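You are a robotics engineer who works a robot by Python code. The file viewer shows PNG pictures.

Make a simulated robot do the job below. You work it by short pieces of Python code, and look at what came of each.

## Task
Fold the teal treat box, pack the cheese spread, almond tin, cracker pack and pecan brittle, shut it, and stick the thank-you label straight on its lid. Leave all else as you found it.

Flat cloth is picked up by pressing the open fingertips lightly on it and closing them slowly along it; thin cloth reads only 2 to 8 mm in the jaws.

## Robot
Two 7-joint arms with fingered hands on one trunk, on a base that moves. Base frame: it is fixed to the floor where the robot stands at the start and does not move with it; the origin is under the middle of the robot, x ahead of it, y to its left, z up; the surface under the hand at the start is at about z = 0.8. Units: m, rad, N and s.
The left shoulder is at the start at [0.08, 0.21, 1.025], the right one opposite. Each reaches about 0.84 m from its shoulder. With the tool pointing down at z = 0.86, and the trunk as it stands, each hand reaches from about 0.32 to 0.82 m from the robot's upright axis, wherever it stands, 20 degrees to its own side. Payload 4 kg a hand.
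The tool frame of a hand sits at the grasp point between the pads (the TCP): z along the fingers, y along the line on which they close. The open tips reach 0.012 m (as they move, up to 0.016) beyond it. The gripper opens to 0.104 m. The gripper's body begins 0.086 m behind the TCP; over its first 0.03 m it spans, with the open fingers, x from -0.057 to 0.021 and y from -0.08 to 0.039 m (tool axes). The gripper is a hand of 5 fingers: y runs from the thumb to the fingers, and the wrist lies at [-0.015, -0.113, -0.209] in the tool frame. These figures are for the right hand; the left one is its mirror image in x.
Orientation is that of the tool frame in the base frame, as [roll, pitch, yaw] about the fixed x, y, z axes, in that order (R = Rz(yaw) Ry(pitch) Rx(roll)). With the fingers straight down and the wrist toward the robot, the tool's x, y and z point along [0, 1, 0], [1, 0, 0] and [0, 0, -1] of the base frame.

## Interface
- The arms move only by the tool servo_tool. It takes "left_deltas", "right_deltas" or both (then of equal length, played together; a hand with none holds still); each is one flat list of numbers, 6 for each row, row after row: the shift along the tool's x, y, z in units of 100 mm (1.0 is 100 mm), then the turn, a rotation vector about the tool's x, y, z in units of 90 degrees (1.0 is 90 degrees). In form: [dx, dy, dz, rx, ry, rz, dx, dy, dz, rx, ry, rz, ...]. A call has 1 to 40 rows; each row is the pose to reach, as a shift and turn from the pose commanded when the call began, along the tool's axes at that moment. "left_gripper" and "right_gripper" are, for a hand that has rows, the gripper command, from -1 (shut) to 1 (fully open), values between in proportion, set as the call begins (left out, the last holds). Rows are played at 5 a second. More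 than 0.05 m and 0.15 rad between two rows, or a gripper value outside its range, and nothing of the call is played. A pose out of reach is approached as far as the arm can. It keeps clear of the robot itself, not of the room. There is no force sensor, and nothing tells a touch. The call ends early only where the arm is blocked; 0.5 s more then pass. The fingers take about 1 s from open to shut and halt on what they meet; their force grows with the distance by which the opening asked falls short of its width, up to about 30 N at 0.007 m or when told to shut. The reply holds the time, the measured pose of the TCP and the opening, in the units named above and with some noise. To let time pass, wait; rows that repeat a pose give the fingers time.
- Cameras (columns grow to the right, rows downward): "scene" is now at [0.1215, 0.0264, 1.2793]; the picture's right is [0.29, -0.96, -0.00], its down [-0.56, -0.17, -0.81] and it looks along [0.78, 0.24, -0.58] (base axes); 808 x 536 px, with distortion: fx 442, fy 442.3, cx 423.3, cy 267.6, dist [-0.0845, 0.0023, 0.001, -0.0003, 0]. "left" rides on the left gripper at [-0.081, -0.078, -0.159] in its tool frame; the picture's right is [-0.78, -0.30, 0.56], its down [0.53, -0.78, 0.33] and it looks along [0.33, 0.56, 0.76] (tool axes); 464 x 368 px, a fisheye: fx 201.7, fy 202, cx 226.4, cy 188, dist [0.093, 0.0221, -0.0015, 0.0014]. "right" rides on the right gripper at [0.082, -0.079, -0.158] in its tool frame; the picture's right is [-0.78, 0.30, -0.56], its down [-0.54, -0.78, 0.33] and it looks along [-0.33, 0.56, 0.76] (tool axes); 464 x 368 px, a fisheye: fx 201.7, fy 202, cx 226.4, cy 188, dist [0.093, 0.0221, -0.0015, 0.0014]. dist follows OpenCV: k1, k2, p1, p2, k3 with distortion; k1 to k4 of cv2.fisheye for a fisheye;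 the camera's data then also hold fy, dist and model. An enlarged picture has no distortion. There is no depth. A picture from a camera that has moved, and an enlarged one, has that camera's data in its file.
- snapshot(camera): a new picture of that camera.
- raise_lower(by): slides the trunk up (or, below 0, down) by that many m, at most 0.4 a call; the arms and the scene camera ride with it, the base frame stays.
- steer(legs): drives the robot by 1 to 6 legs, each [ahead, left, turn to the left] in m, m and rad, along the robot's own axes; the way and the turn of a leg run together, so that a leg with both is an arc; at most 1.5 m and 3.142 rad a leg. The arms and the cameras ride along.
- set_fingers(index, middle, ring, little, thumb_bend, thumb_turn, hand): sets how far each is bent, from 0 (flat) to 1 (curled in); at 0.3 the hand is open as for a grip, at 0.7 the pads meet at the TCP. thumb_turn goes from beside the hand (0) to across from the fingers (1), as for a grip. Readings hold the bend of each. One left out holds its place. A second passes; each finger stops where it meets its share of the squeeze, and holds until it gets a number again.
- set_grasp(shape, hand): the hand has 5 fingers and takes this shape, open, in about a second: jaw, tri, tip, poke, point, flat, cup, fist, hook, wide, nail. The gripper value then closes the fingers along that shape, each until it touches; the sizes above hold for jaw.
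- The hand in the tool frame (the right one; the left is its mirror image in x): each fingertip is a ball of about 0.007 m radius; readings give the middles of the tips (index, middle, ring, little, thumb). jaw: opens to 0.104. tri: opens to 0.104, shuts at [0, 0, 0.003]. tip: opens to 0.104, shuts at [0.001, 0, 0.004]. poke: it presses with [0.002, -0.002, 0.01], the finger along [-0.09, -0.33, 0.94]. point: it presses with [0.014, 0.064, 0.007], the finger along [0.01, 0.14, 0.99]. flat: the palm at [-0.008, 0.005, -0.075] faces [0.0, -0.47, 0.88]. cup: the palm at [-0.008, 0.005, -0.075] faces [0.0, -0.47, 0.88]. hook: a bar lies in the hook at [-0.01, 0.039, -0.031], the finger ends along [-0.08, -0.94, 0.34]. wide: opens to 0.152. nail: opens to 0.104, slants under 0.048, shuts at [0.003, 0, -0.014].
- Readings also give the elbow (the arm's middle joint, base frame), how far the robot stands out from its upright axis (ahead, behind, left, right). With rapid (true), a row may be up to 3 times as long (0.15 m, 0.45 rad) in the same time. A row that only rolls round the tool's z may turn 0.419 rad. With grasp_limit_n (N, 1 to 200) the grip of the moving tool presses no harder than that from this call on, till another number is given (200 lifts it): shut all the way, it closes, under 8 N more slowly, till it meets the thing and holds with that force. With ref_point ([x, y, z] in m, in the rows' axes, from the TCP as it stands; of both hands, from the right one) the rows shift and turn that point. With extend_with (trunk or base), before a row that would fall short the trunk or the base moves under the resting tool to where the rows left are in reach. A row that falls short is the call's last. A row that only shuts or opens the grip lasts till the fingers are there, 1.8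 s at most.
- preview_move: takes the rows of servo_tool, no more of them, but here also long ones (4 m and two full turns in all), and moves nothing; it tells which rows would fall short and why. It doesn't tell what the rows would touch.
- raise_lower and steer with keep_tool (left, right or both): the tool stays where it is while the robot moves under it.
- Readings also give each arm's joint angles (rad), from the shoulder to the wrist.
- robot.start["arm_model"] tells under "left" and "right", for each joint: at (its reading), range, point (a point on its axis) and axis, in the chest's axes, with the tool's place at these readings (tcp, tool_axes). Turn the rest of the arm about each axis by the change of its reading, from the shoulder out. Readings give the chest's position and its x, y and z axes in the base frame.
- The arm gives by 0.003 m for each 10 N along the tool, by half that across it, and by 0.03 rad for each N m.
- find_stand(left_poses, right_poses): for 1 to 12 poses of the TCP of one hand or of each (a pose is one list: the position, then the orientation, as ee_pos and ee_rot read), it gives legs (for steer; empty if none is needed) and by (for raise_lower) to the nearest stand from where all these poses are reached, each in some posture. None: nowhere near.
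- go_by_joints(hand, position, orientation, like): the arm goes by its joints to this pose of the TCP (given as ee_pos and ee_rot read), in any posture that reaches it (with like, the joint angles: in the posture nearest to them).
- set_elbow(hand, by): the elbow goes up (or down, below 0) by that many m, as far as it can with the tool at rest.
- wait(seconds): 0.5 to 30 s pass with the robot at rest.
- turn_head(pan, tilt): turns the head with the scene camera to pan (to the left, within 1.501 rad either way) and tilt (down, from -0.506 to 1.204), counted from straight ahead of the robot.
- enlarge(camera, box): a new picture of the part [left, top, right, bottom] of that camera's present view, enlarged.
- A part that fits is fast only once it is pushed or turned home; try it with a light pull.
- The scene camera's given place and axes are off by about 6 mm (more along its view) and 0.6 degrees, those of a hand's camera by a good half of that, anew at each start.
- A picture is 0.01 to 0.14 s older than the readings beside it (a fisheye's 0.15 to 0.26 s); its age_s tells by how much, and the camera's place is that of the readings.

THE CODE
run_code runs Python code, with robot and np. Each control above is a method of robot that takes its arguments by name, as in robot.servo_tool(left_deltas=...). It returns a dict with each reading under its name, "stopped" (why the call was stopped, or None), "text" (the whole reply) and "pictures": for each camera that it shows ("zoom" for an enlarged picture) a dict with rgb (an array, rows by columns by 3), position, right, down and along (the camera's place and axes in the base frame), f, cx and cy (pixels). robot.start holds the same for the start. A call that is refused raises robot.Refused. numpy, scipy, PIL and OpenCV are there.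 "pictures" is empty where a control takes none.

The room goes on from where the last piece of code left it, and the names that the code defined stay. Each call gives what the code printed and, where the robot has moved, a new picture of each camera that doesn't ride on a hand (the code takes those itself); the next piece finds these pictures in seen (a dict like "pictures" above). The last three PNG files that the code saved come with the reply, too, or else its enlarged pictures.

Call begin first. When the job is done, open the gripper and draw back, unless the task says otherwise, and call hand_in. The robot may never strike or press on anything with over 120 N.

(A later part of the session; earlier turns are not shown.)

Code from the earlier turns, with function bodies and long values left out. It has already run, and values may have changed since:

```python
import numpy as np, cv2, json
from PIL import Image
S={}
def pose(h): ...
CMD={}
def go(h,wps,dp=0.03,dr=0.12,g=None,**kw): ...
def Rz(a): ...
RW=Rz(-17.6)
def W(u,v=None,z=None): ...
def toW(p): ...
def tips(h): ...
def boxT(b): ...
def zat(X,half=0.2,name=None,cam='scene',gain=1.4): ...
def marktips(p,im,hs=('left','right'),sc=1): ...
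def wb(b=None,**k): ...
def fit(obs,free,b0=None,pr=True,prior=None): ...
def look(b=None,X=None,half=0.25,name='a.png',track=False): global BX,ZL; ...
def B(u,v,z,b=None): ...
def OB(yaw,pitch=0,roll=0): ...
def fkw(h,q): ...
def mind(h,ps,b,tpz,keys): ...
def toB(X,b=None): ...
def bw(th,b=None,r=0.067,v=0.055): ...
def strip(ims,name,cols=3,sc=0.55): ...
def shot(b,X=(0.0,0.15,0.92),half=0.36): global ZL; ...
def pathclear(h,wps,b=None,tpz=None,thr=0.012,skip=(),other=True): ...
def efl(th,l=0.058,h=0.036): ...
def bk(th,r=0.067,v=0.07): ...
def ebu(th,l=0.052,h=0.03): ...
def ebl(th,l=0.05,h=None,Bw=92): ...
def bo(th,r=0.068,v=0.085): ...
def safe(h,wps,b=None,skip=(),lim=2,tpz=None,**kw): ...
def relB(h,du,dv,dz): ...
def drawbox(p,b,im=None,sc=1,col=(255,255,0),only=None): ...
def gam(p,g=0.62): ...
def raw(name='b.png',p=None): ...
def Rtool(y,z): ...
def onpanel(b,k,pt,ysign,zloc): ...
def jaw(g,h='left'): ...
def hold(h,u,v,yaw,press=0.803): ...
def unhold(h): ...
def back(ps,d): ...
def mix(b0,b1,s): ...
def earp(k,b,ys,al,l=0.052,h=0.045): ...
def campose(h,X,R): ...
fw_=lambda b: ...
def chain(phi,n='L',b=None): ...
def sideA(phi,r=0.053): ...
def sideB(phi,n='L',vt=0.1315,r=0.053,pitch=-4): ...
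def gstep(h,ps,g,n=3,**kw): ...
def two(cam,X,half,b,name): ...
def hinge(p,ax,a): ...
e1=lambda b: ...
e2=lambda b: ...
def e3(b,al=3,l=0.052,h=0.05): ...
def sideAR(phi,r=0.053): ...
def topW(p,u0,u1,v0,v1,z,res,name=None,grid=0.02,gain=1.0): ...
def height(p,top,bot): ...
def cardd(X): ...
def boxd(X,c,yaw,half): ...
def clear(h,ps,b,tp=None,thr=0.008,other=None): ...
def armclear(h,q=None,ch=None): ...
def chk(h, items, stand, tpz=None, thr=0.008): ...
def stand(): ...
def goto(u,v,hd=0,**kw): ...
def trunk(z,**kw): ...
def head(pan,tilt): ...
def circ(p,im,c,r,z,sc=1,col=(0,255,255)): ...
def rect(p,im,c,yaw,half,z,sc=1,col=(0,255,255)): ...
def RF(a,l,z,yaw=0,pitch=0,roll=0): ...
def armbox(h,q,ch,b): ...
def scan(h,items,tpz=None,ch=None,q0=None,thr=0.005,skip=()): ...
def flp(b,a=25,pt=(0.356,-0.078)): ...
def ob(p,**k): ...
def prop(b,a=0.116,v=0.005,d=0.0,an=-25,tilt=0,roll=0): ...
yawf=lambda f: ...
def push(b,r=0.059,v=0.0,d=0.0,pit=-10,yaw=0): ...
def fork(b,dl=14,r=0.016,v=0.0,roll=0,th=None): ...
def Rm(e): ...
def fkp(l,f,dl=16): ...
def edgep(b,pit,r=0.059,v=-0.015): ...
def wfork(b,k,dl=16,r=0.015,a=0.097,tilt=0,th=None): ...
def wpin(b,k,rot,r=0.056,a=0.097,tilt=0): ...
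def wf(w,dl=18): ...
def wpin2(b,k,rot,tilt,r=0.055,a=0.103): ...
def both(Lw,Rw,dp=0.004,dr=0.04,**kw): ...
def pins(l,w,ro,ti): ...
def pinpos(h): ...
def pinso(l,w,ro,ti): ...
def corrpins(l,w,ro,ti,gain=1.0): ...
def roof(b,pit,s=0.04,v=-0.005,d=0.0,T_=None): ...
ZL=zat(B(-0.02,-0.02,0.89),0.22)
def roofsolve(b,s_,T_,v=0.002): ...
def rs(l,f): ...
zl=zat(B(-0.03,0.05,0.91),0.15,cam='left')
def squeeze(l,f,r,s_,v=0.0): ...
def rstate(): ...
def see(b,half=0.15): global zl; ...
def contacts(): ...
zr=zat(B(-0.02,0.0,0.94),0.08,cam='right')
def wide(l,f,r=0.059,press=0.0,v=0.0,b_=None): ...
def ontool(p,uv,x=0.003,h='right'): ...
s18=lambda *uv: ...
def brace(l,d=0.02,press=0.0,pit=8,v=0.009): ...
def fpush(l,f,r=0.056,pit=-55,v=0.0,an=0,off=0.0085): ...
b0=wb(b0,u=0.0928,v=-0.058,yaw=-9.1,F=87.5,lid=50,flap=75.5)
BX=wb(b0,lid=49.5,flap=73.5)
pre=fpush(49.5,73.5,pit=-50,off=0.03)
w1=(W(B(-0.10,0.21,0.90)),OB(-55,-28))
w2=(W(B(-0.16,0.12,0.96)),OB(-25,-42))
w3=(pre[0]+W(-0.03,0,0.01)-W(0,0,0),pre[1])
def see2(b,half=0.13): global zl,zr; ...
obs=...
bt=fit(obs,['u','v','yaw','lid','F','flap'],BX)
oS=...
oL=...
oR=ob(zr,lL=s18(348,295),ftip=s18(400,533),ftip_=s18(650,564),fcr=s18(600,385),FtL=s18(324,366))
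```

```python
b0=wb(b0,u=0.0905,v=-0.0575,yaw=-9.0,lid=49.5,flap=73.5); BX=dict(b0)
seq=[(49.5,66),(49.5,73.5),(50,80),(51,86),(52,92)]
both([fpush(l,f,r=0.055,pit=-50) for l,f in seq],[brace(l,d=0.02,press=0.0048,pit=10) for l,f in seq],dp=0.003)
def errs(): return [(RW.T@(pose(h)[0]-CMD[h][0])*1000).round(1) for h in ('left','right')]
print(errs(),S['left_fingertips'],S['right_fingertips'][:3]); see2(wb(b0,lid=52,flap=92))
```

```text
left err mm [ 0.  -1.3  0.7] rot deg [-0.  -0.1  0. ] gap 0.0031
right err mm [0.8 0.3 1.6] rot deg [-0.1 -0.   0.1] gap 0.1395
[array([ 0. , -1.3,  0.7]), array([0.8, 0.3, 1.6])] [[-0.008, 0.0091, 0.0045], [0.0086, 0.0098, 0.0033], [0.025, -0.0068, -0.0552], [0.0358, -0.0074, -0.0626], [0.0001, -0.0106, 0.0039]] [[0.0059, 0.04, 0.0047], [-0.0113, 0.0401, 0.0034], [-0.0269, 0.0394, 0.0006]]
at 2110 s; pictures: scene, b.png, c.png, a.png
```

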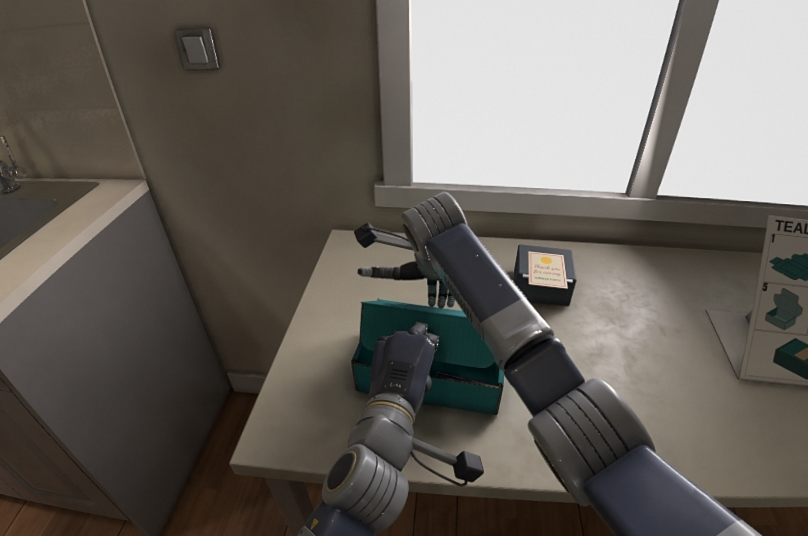

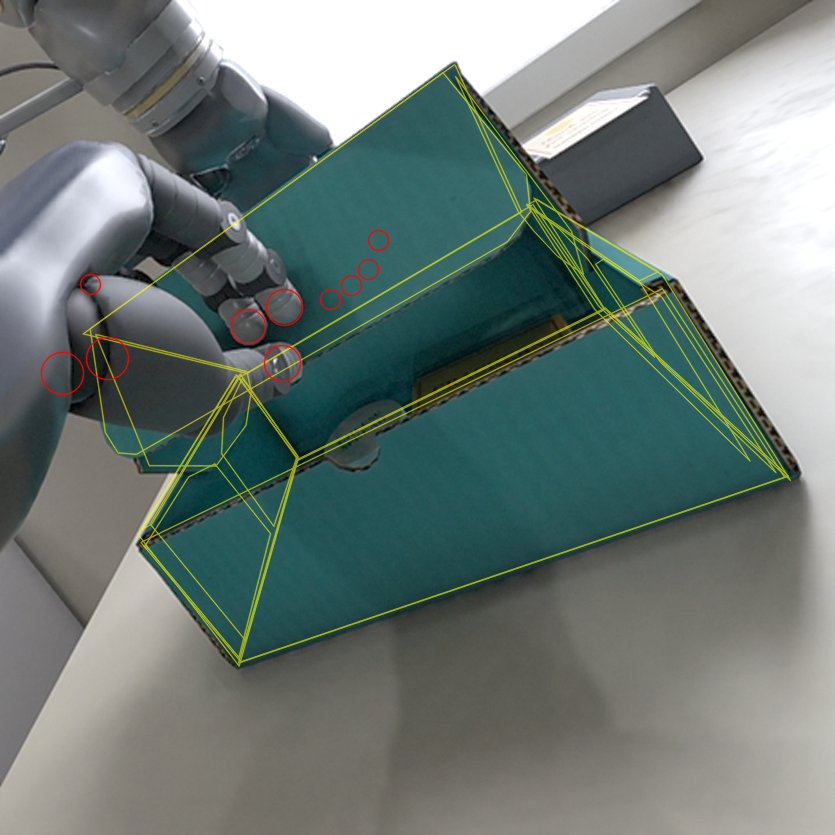

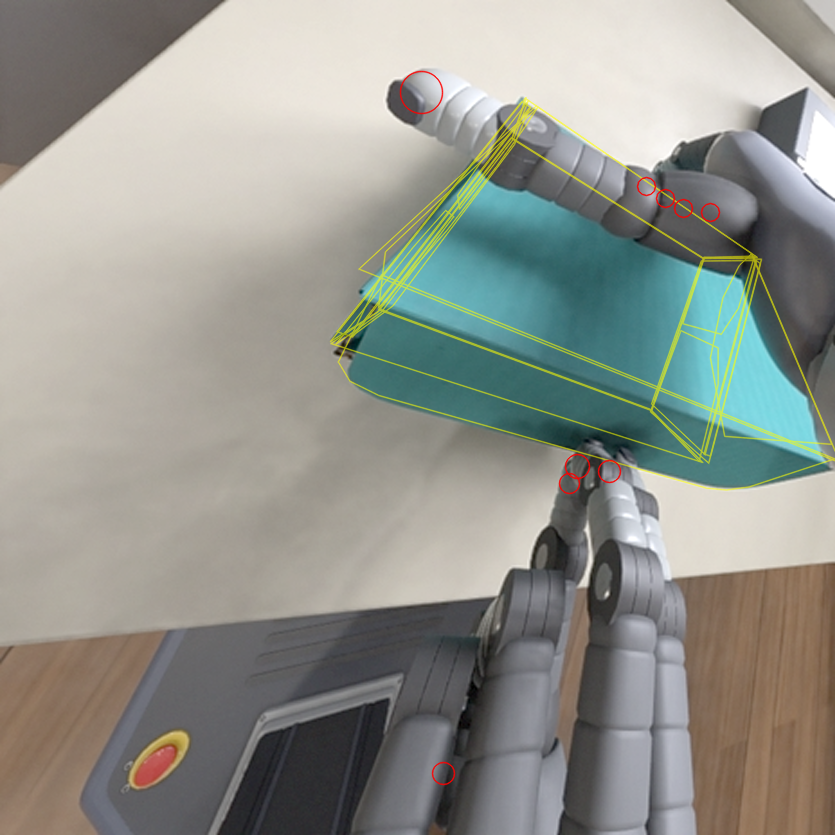

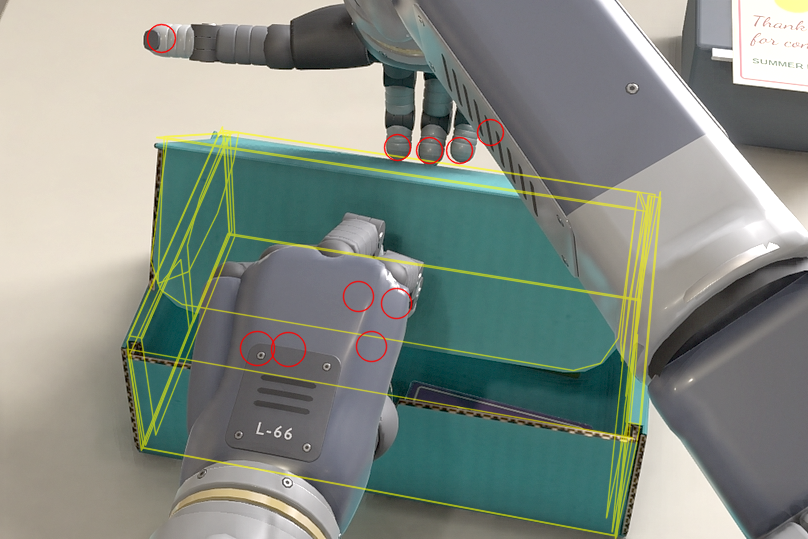

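```python
seq=[(52,92),(53,97),(54,101),(55,105)]
both([fpush(l,f,r=0.055,pit=-50) for l,f in seq],[brace(l,d=0.02,press=0.007,pit=10) for l,f in seq],dp=0.002)
print(errs(),S['left_fingertips'],S['right_fingertips'][:3]); see2(wb(b0,lid=55,flap=105))
```

```text
left err mm [-1.3  0.5  0.3] rot deg [ 0.  -0.1  0.2] gap 0.0037
right err mm [-0.2 -0.3  1. ] rot deg [-0.2 -0.1  0.1] gap 0.1397
[array([-1.3,  0.5,  0.3]), array([-0.2, -0.3,  1. ])] [[-0.0089, 0.0096, 0.004], [0.0086, 0.0098, 0.0033], [0.025, -0.0068, -0.0552], [0.0358, -0.0074, -0.0626], [0.0001, -0.0106, 0.0039]] [[0.0058, 0.0386, 0.0042], [-0.0109, 0.0401, 0.0022], [-0.0269, 0.0394, 0.0006]]
at 2113 s; pictures: scene, b.png, c.png, a.png
```

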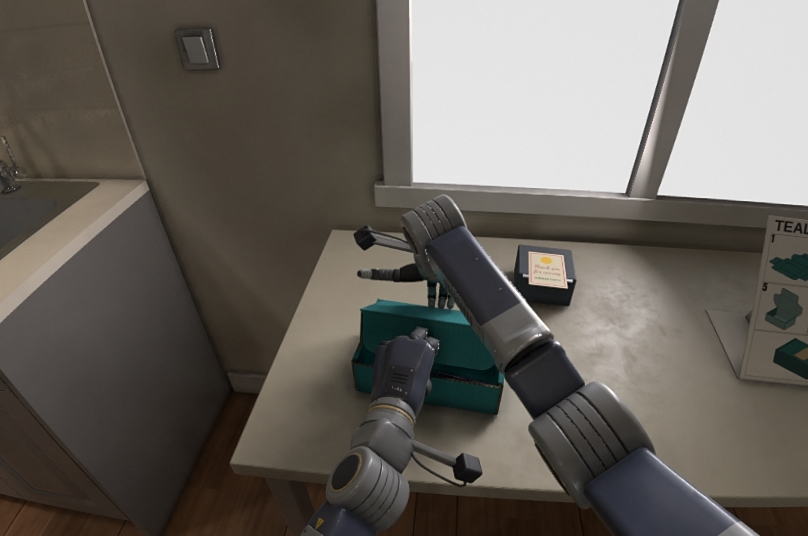

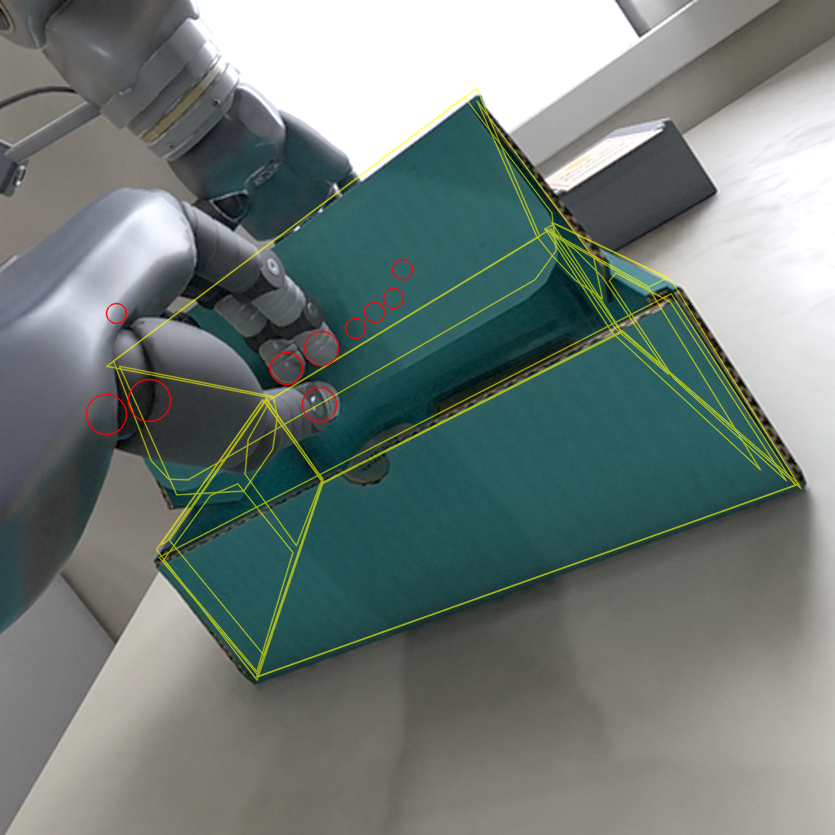

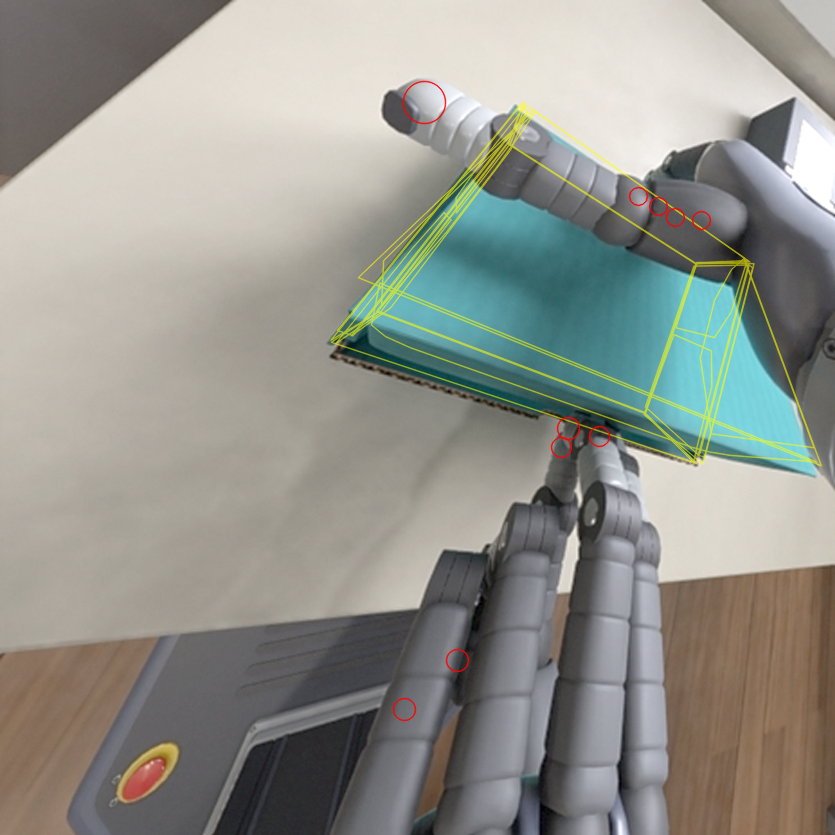

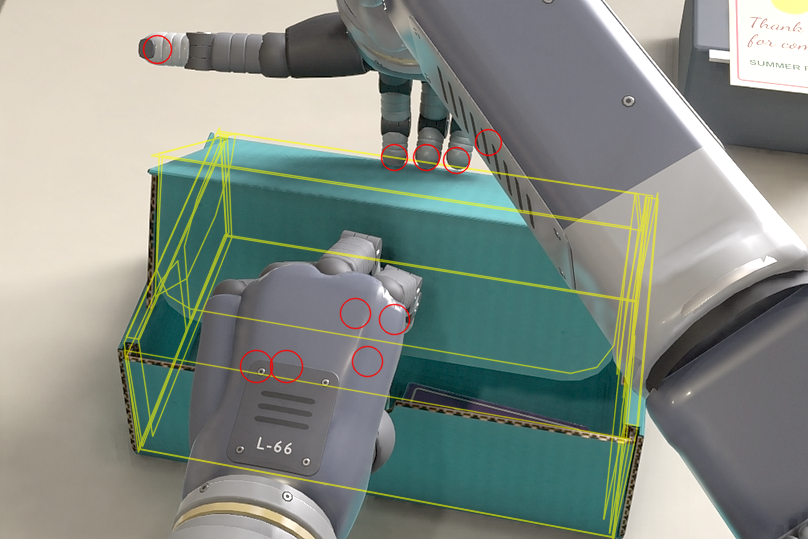

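```python
seq=[(57,105),(59,105),(61,105),(63,105)]
both([fpush(l,f,r=0.055,pit=-50) for l,f in seq],[brace(l,d=0.02,press=0.007,pit=10) for l,f in seq],dp=0.002)
print(errs(),S['left_fingertips'],S['right_fingertips'][:3]); print(toB(tips('left'),b0).round(4)); see2(wb(b0,lid=65,flap=104))
```

```text
left err mm [-1.4 -0.7  0.3] rot deg [ 0.1 -0.1  0.3] gap 0.0042
right err mm [ 0.1 -1.   3.5] rot deg [-0.4 -0.7  0.1] gap 0.1387
[array([-1.4, -0.7,  0.3]), array([ 0.1, -1. ,  3.5])] [[-0.0076, 0.0103, 0.004], [0.0086, 0.0098, 0.0033], [0.025, -0.0068, -0.0552], [0.0358, -0.0074, -0.0626], [0.0001, -0.0106, 0.0039]] [[0.0077, 0.0384, 0.0038], [-0.012, 0.0391, 0.0032], [-0.0269, 0.0394, 0.0006]]
[[-0.0746 -0.0084  0.9019]
 [-0.0755  0.0078  0.902 ]
 [-0.1311  0.0239  0.9268]
 [-0.1372  0.0346  0.9311]
 [-0.0881 -0.0008  0.886 ]]
at 2116 s; pictures: scene, b.png, c.png, a.png
```

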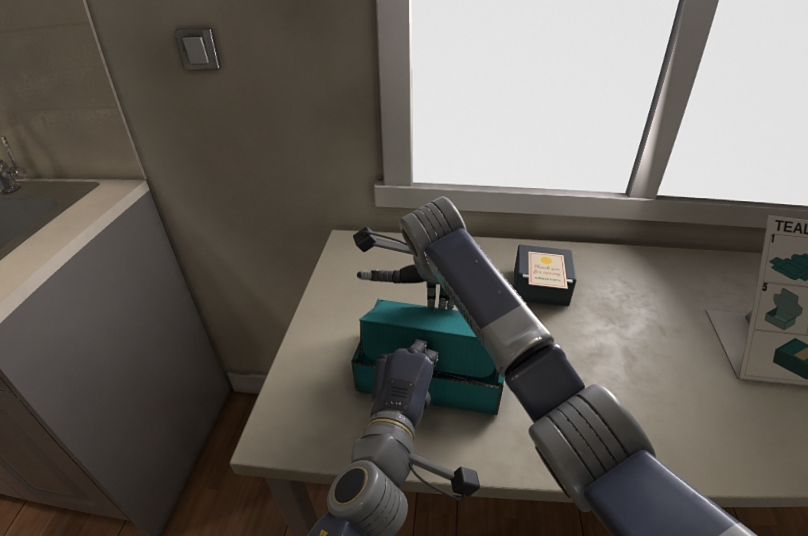

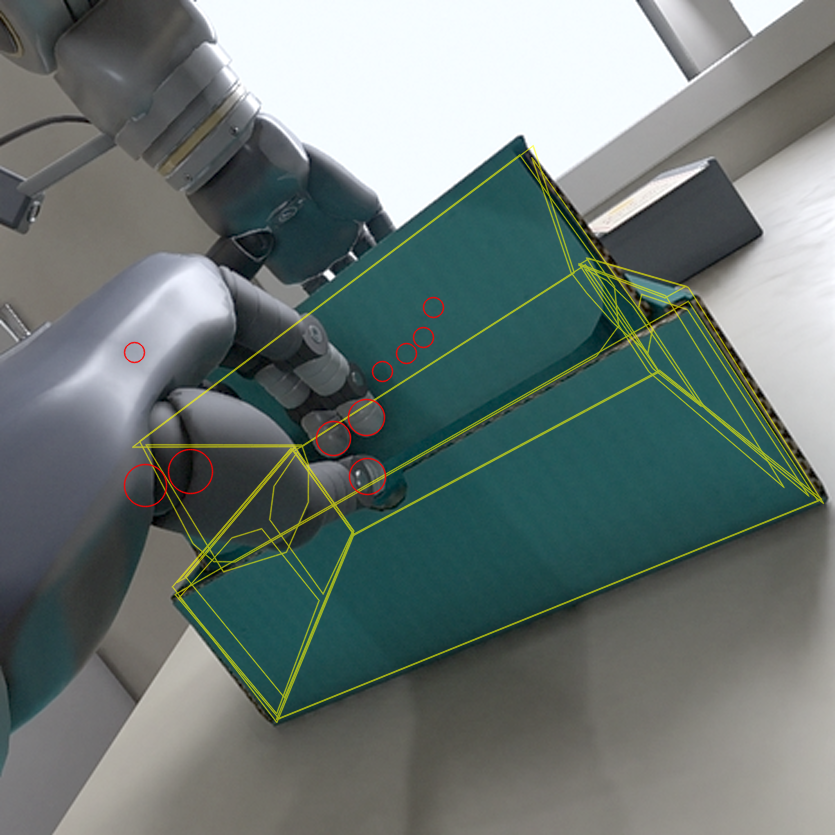

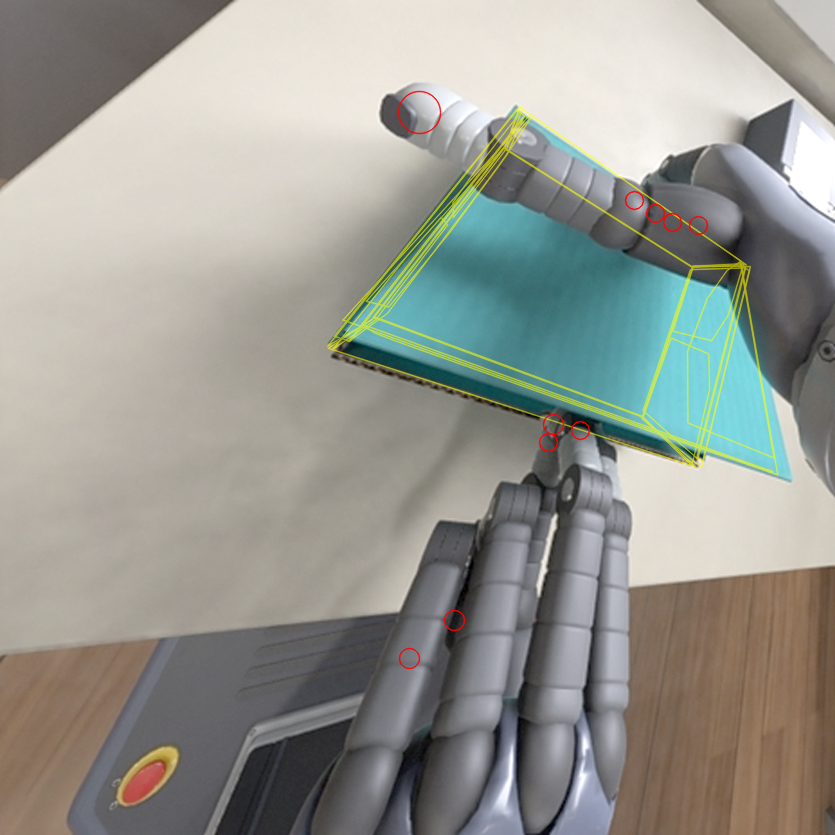

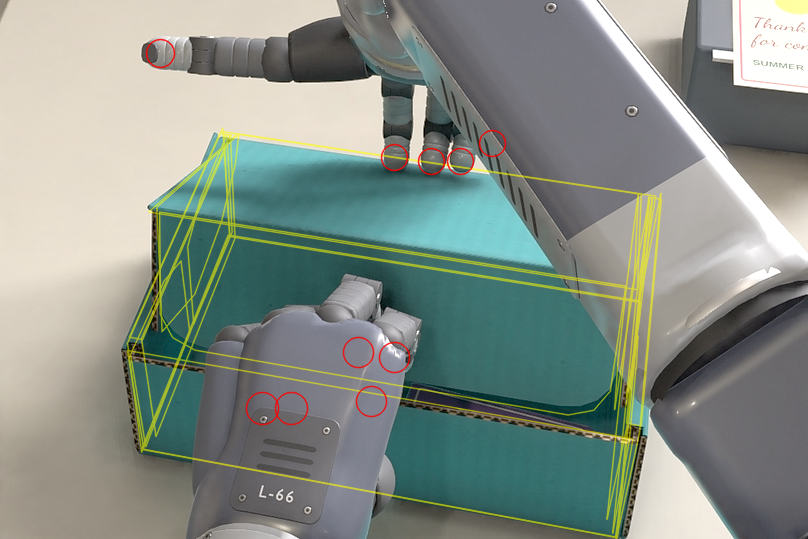

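```python
seq=[(65,104.5),(66.5,104),(68,103)]
both([fpush(l,f,r=0.055,pit=-50) for l,f in seq],[brace(l,d=0.02,press=0.0075,pit=10) for l,f in seq],dp=0.002)
print(errs(),S['left_fingertips'],S['right_fingertips'][:3]); print(toB(tips('left'),b0).round(4)); see2(wb(b0,lid=68,flap=103))
```

```text
left err mm [ 0.  -1.1  1.1] rot deg [-0.  -0.1  0.1] gap 0.0031
right err mm [ 3.1 -2.6  5.1] rot deg [-0.7 -1.1 -0.1] gap 0.1397
[array([ 0. , -1.1,  1.1]), array([ 3.1, -2.6,  5.1])] [[-0.0093, 0.0094, 0.0046], [0.0082, 0.0089, 0.0043], [0.025, -0.0068, -0.0552], [0.0358, -0.0074, -0.0626], [0.0001, -0.0106, 0.0039]] [[0.0063, 0.0389, 0.0039], [-0.0089, 0.0382, 0.0048], [-0.0269, 0.0394, 0.0006]]
[[-0.0763 -0.0104  0.8889]
 [-0.0769  0.0071  0.8887]
 [-0.1326  0.0238  0.9148]
 [-0.1387  0.0346  0.9191]
 [-0.0897 -0.001   0.874 ]]
at 2118 s; pictures: scene, b.png, c.png, a.png
```

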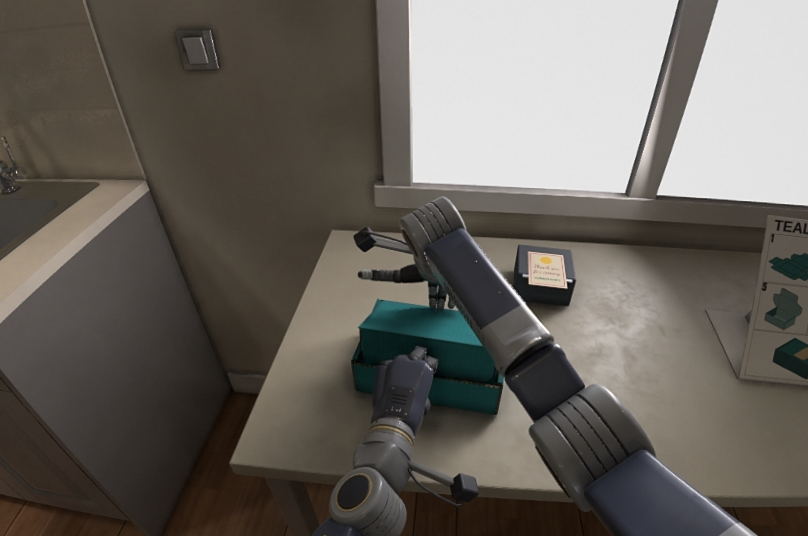

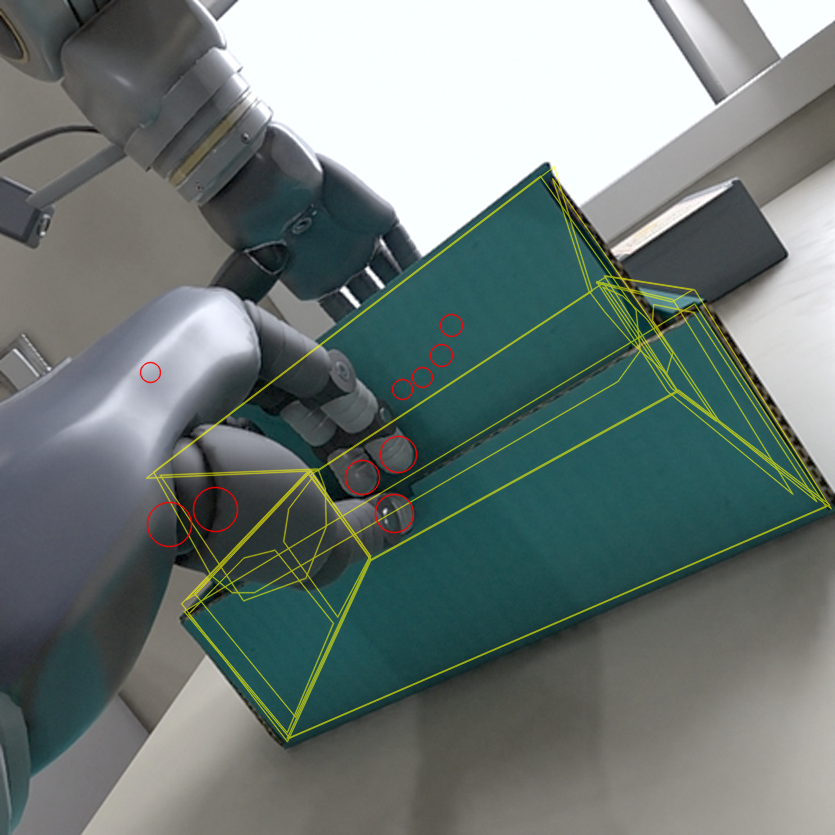

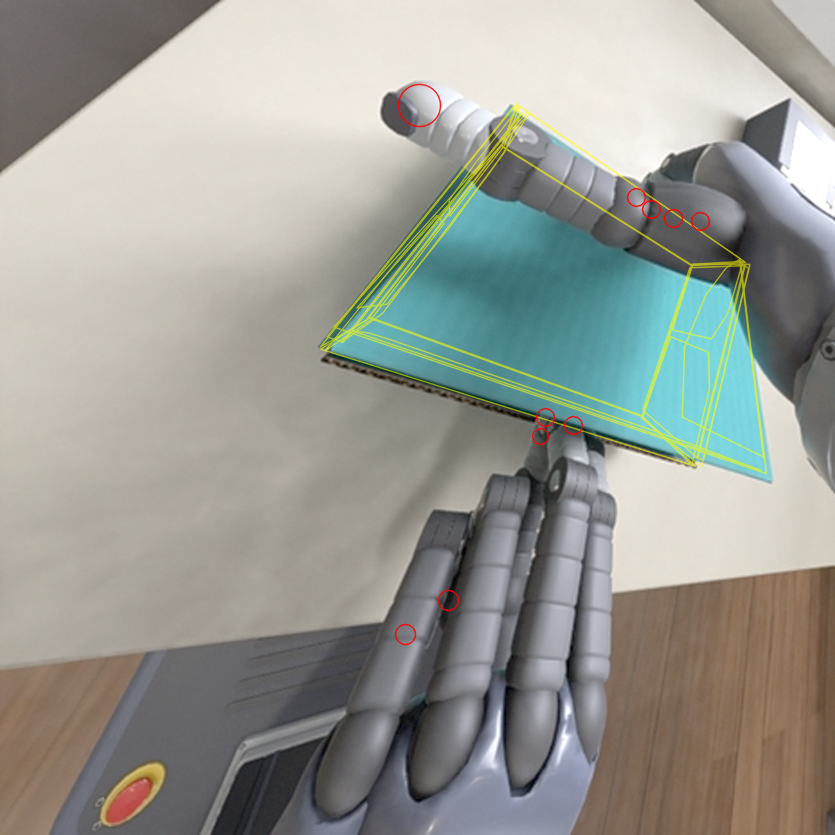

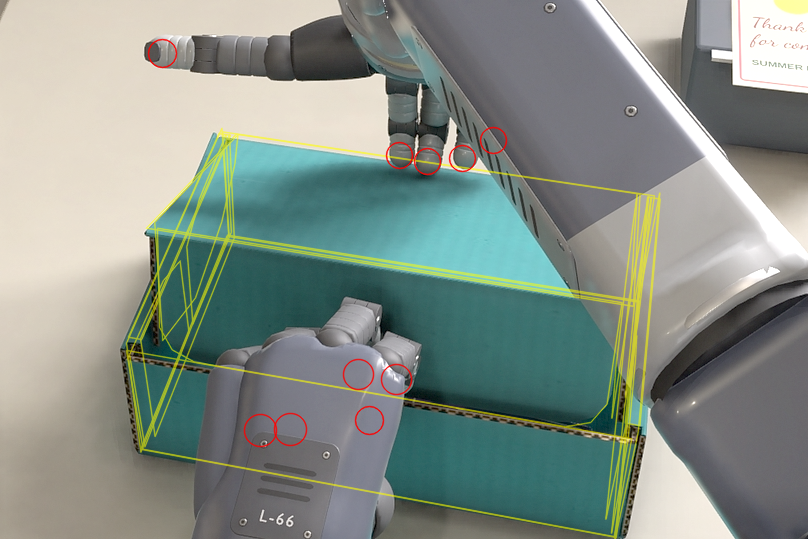

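```python
go('right',[brace(68,d=0.02,press=0.003,pit=10),brace(68,d=0.03,press=0.001,pit=10),brace(68,d=0.06,press=0.001,pit=8),brace(68.5,d=0.10,press=0.0015,pit=5)],dp=0.005)
print(errs(),S['left_fingertips'],S['right_fingertips'][:3]); see2(wb(b0,lid=68.5,flap=103))
```

```text
right err mm [ 1.3 -0.9 -0.3] rot deg [-0.  -0.5 -0.1] gap 0.138
[array([-0.4, -0.2, -0. ]), array([ 1.3, -0.9, -0.3])] [[-0.0088, 0.0094, 0.0031], [0.0082, 0.0089, 0.0043], [0.025, -0.0068, -0.0552], [0.0358, -0.0074, -0.0626], [0.0001, -0.0106, 0.0039]] [[0.0083, 0.0369, 0.0039], [0.0016, 0.0521, 0.0113], [-0.0269, 0.0394, 0.0006]]
at 2122 s; pictures: scene, b.png, c.png, a.png
```

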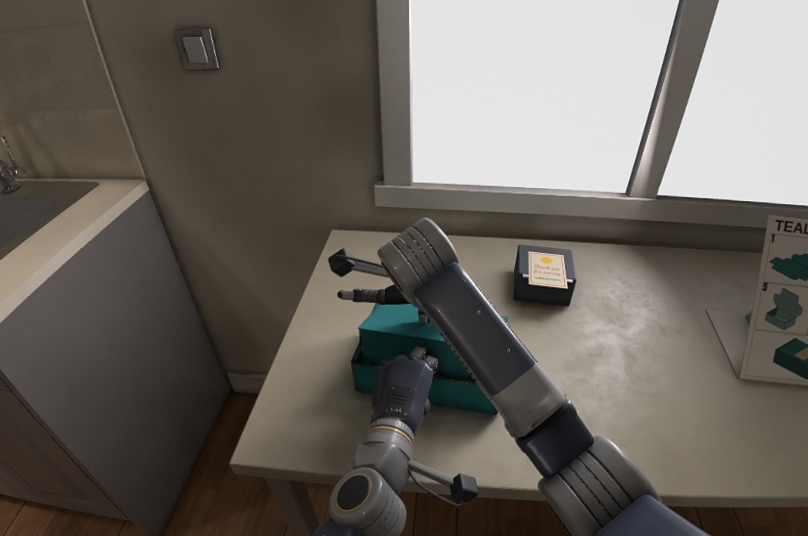

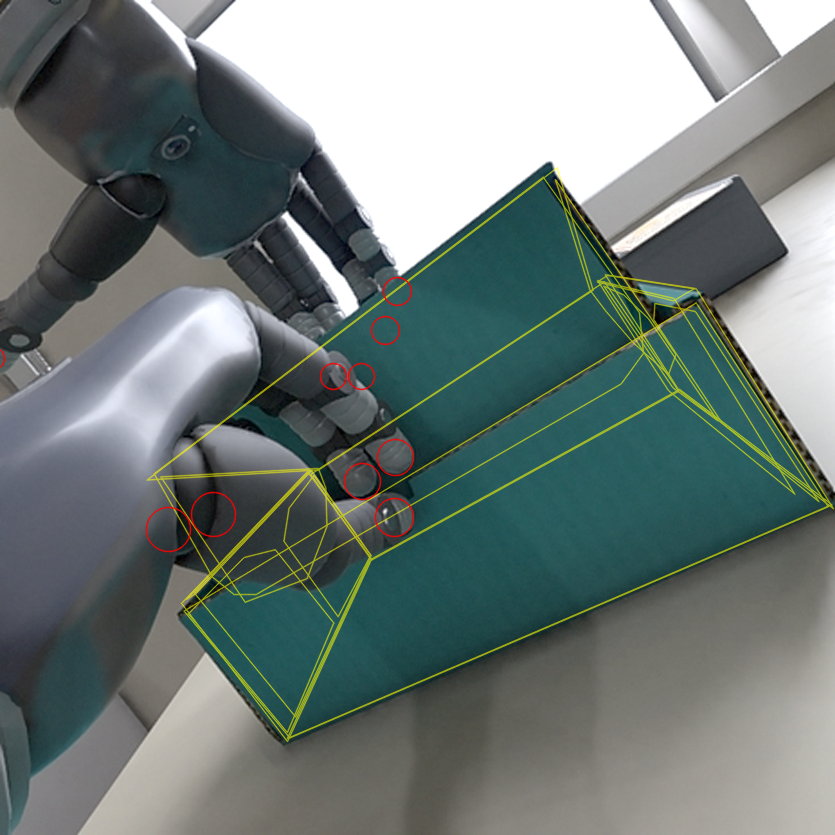

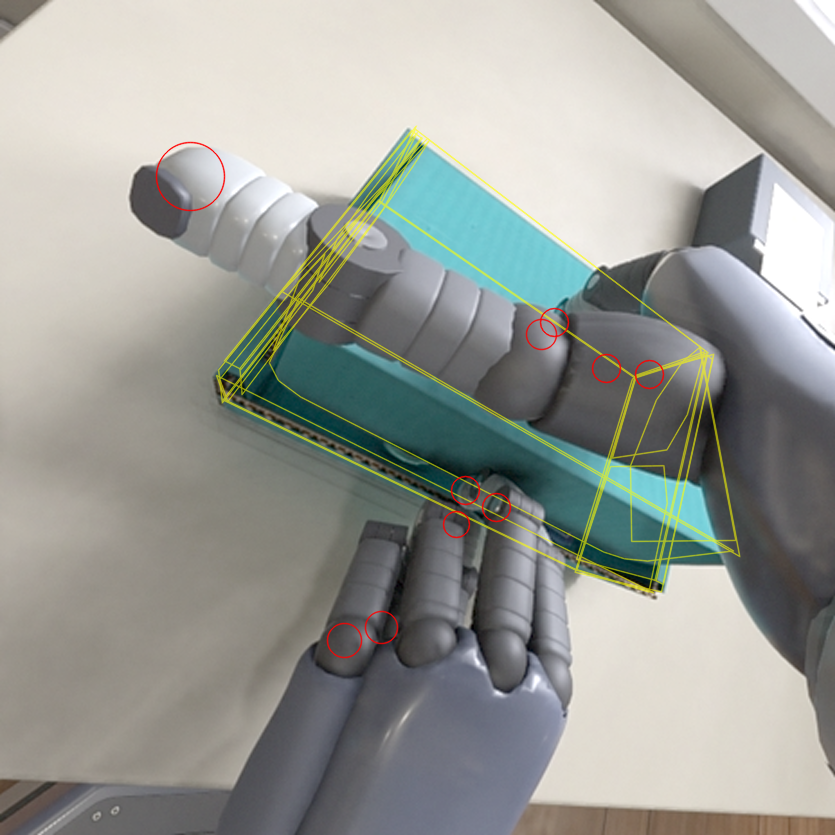

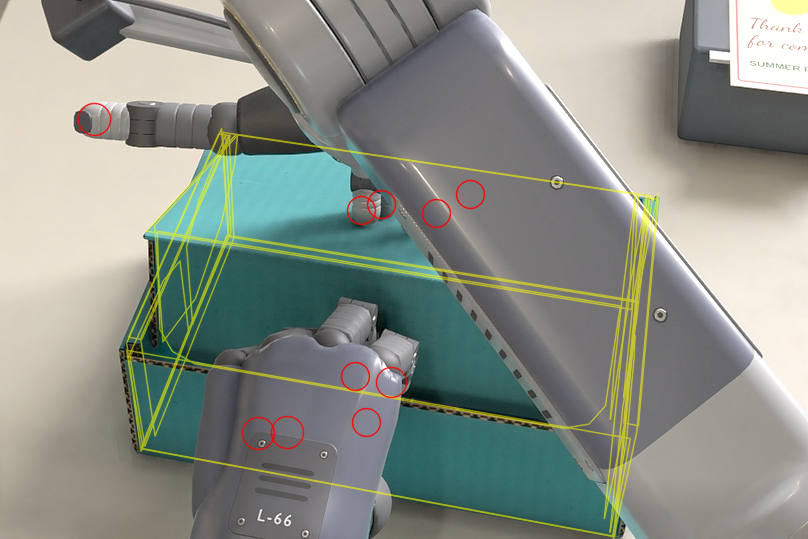

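```python
l0=CMD['left']
dW=lambda u,v,z: RW@Rz(b0['yaw'])@np.array([u,v,z])
go('left',[(l0[0]+dW(-0.012,0,0.001),l0[1]),(l0[0]+dW(-0.04,0,0.008),l0[1])],dp=0.004)
print(errs())
go('right',[brace(l,d=0.10,press=0.0015,pit=5) for l in (72,75,78)],dp=0.003)
print(errs(),S['right_fingertips'][:3]); see2(wb(b0,lid=78,flap=98))
```

```text
left err mm [-1.7 -0.6 -1.5] rot deg [-0.  -0.1  0.1] gap 0.0031
[array([-1.7, -0.6, -1.5]), array([ 0.7, -0.6, -0.1])]
right err mm [-0.9 -0.4  0.3] rot deg [-0.  -0.4 -0.1] gap 0.1376
[array([-1.4, -0.6, -1.6]), array([-0.9, -0.4,  0.3])] [[0.0083, 0.0369, 0.0039], [0.0033, 0.054, 0.0109], [-0.0269, 0.0394, 0.0006]]
at 2126 s; pictures: scene, b.png, c.png, a.png
```

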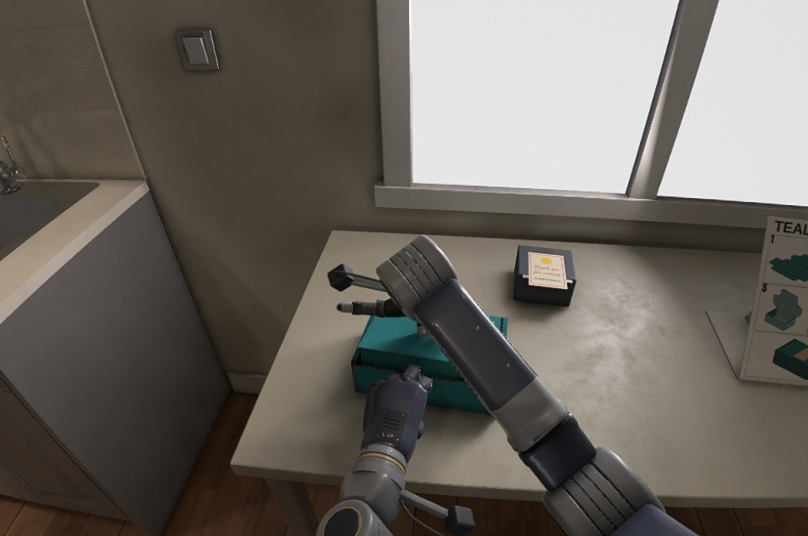

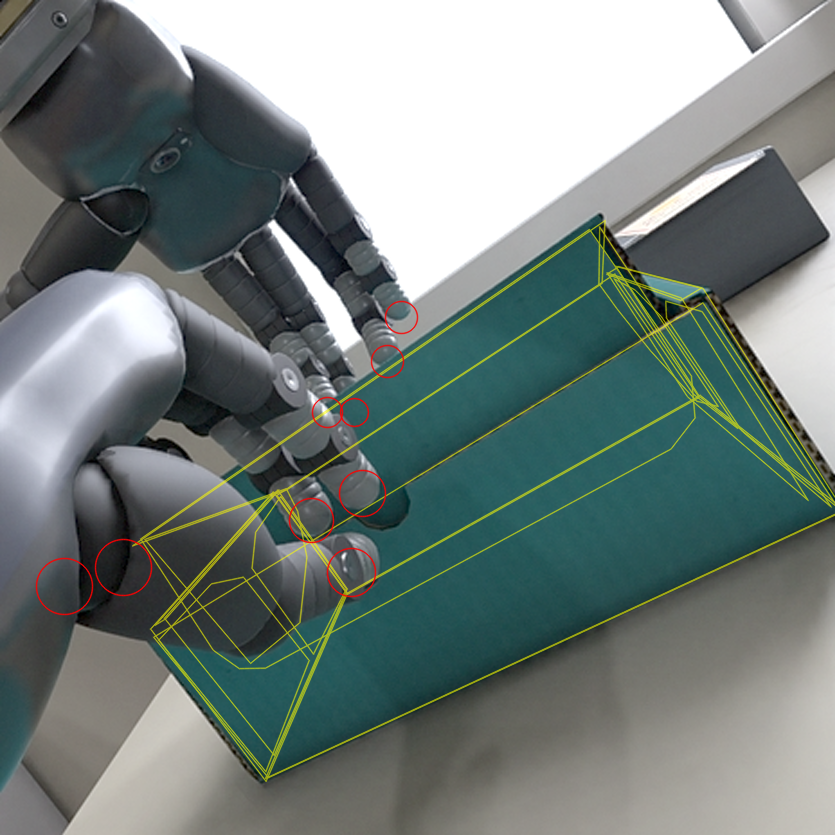

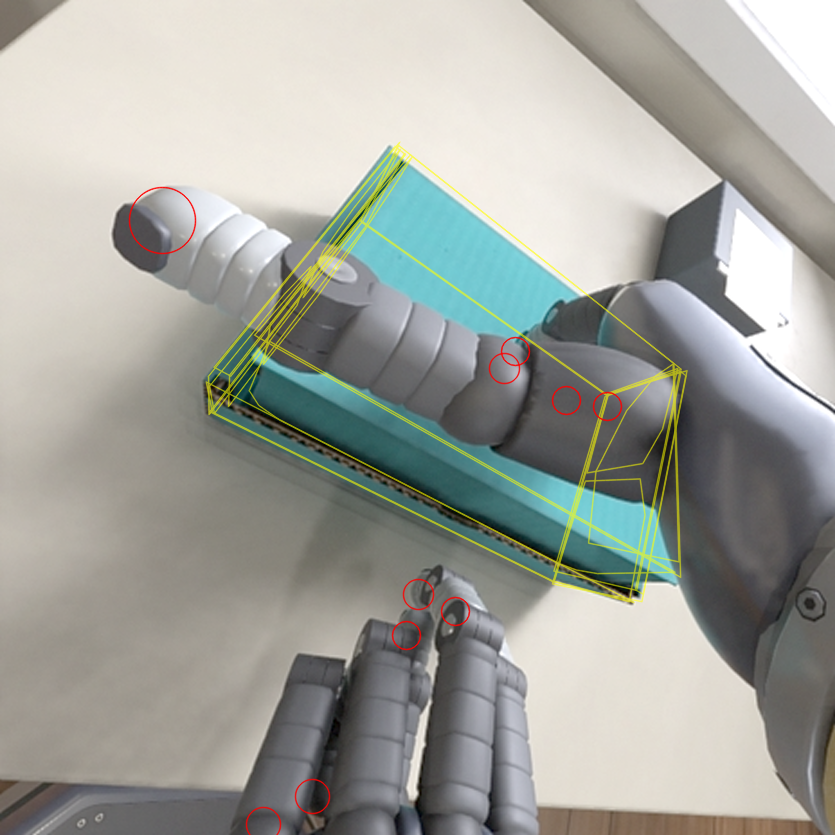

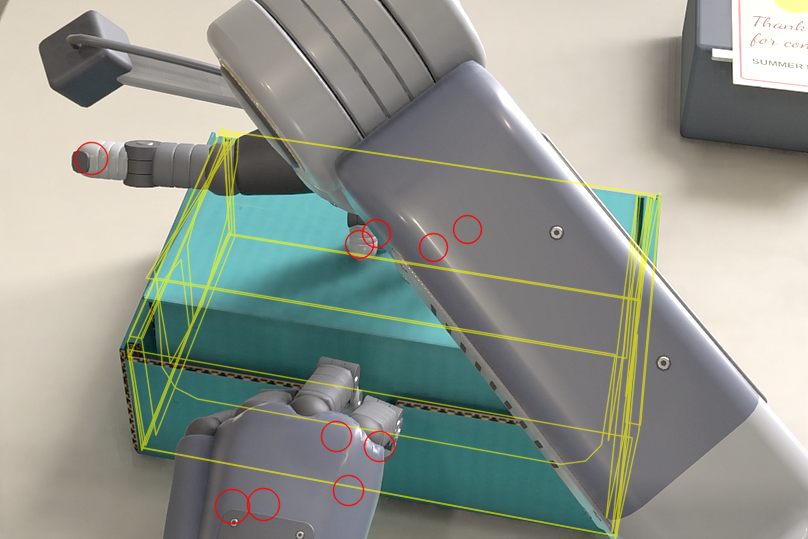

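```python
go('right',[brace(l,d=0.10,press=0.0015,pit=5) for l in (81,84,87)],dp=0.003)
print(errs(),S['right_fingertips'][:3],toB(tips('right'),b0)[:3].round(4)); see2(wb(b0,lid=90,flap=92))
```

```text
right err mm [-1.2  1.   0.6] rot deg [ 0.1 -0.5 -0.1] gap 0.1377
[array([-1.3, -0.6, -1.5]), array([-1.2,  1. ,  0.6])] [[0.0083, 0.0369, 0.0039], [0.0039, 0.0552, 0.0113], [-0.0269, 0.0394, 0.0006]] [[-0.0242  0.021   0.8977]
 [-0.0066  0.0165  0.8889]
 [-0.0215 -0.0142  0.9007]]
at 2128 s; pictures: scene, b.png, c.png, a.png
```

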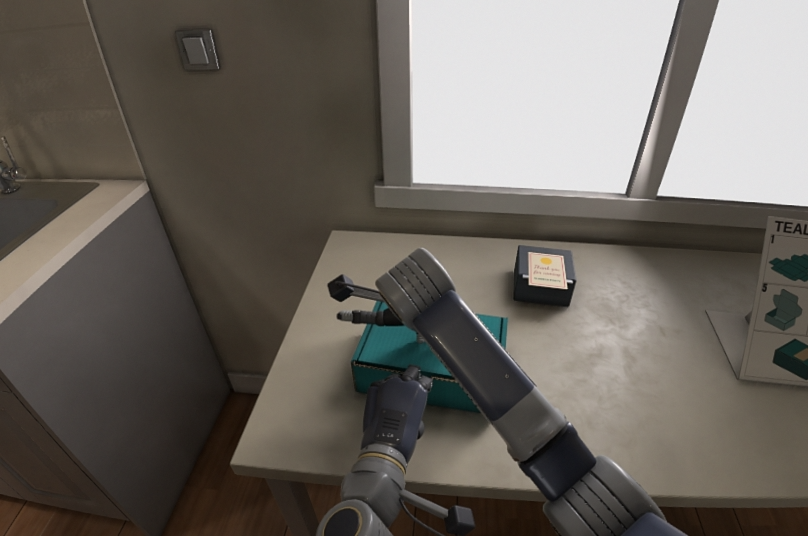

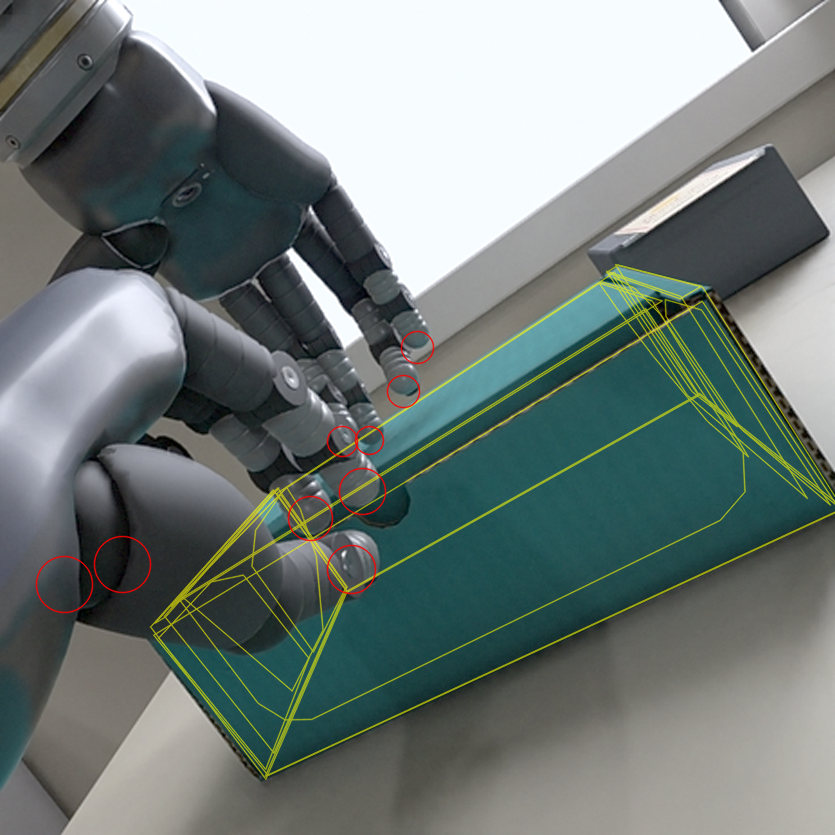

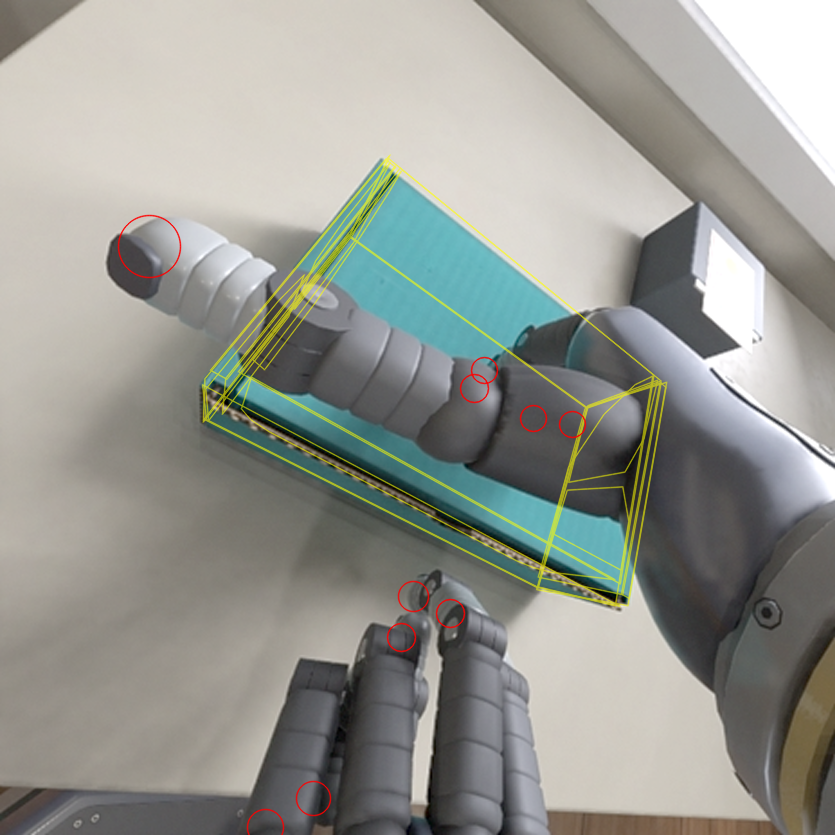

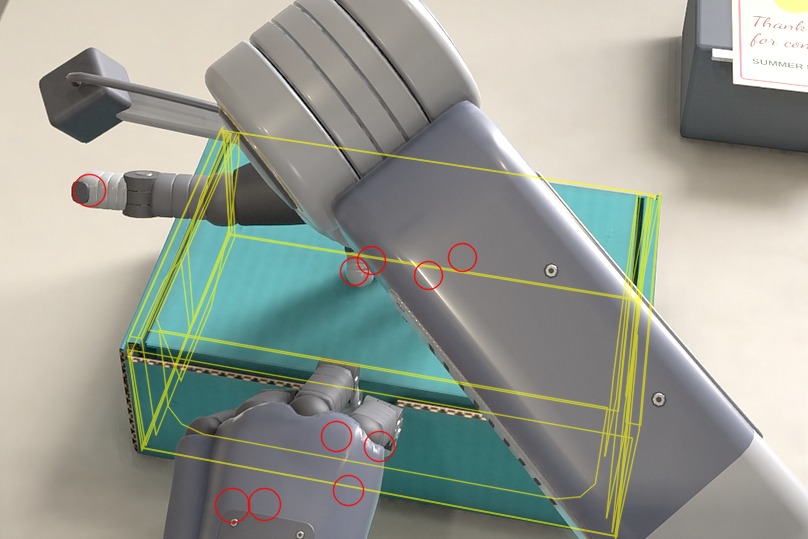

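```python
r0=CMD['right']
go('right',[(r0[0]+[0,0,-0.003],r0[1])],dp=0.001)
print(errs(),S['right_fingertips'][:3],toB(tips('right'),b0)[:3].round(4))
zp=zat(B(-0.07,-0.06,0.88),0.06,cam='left'); Image.fromarray(np.asarray(zp['rgb'])).resize((835,835)).save('d.png')
go('right',[(r0[0]+[0,0,0.01],r0[1])],dp=0.003)
go('right',[(r0[0]+[0,0,0.08],r0[1])],dp=0.02)
zp=zat(B(-0.07,-0.06,0.88),0.06,cam='left'); Image.fromarray(np.asarray(zp['rgb'])).resize((835,835)).save('e.png')
look(wb(b0,lid=92,flap=90),X=B(0,0,0.88),half=0.2)
```

```text
right err mm [-1.  -0.4  0.6] rot deg [ 0.  -0.5 -0.1] gap 0.1376
[array([-1.5, -0.5, -1.5]), array([-1. , -0.4,  0.6])] [[0.008, 0.0362, 0.004], [0.0029, 0.0534, 0.011], [-0.0269, 0.0394, 0.0006]] [[-0.0246  0.0193  0.8947]
 [-0.008   0.0142  0.8863]
 [-0.0212 -0.0156  0.8977]]
right err mm [-2.1  0.8 -0.4] rot deg [ 0.1 -0.2 -0.1] gap 0.1371
right err mm [-0.7  0.8  0.3] rot deg [ 0.1 -0.3 -0. ] gap 0.1371
at 2131 s; pictures: scene, d.png, e.png, a.png
```

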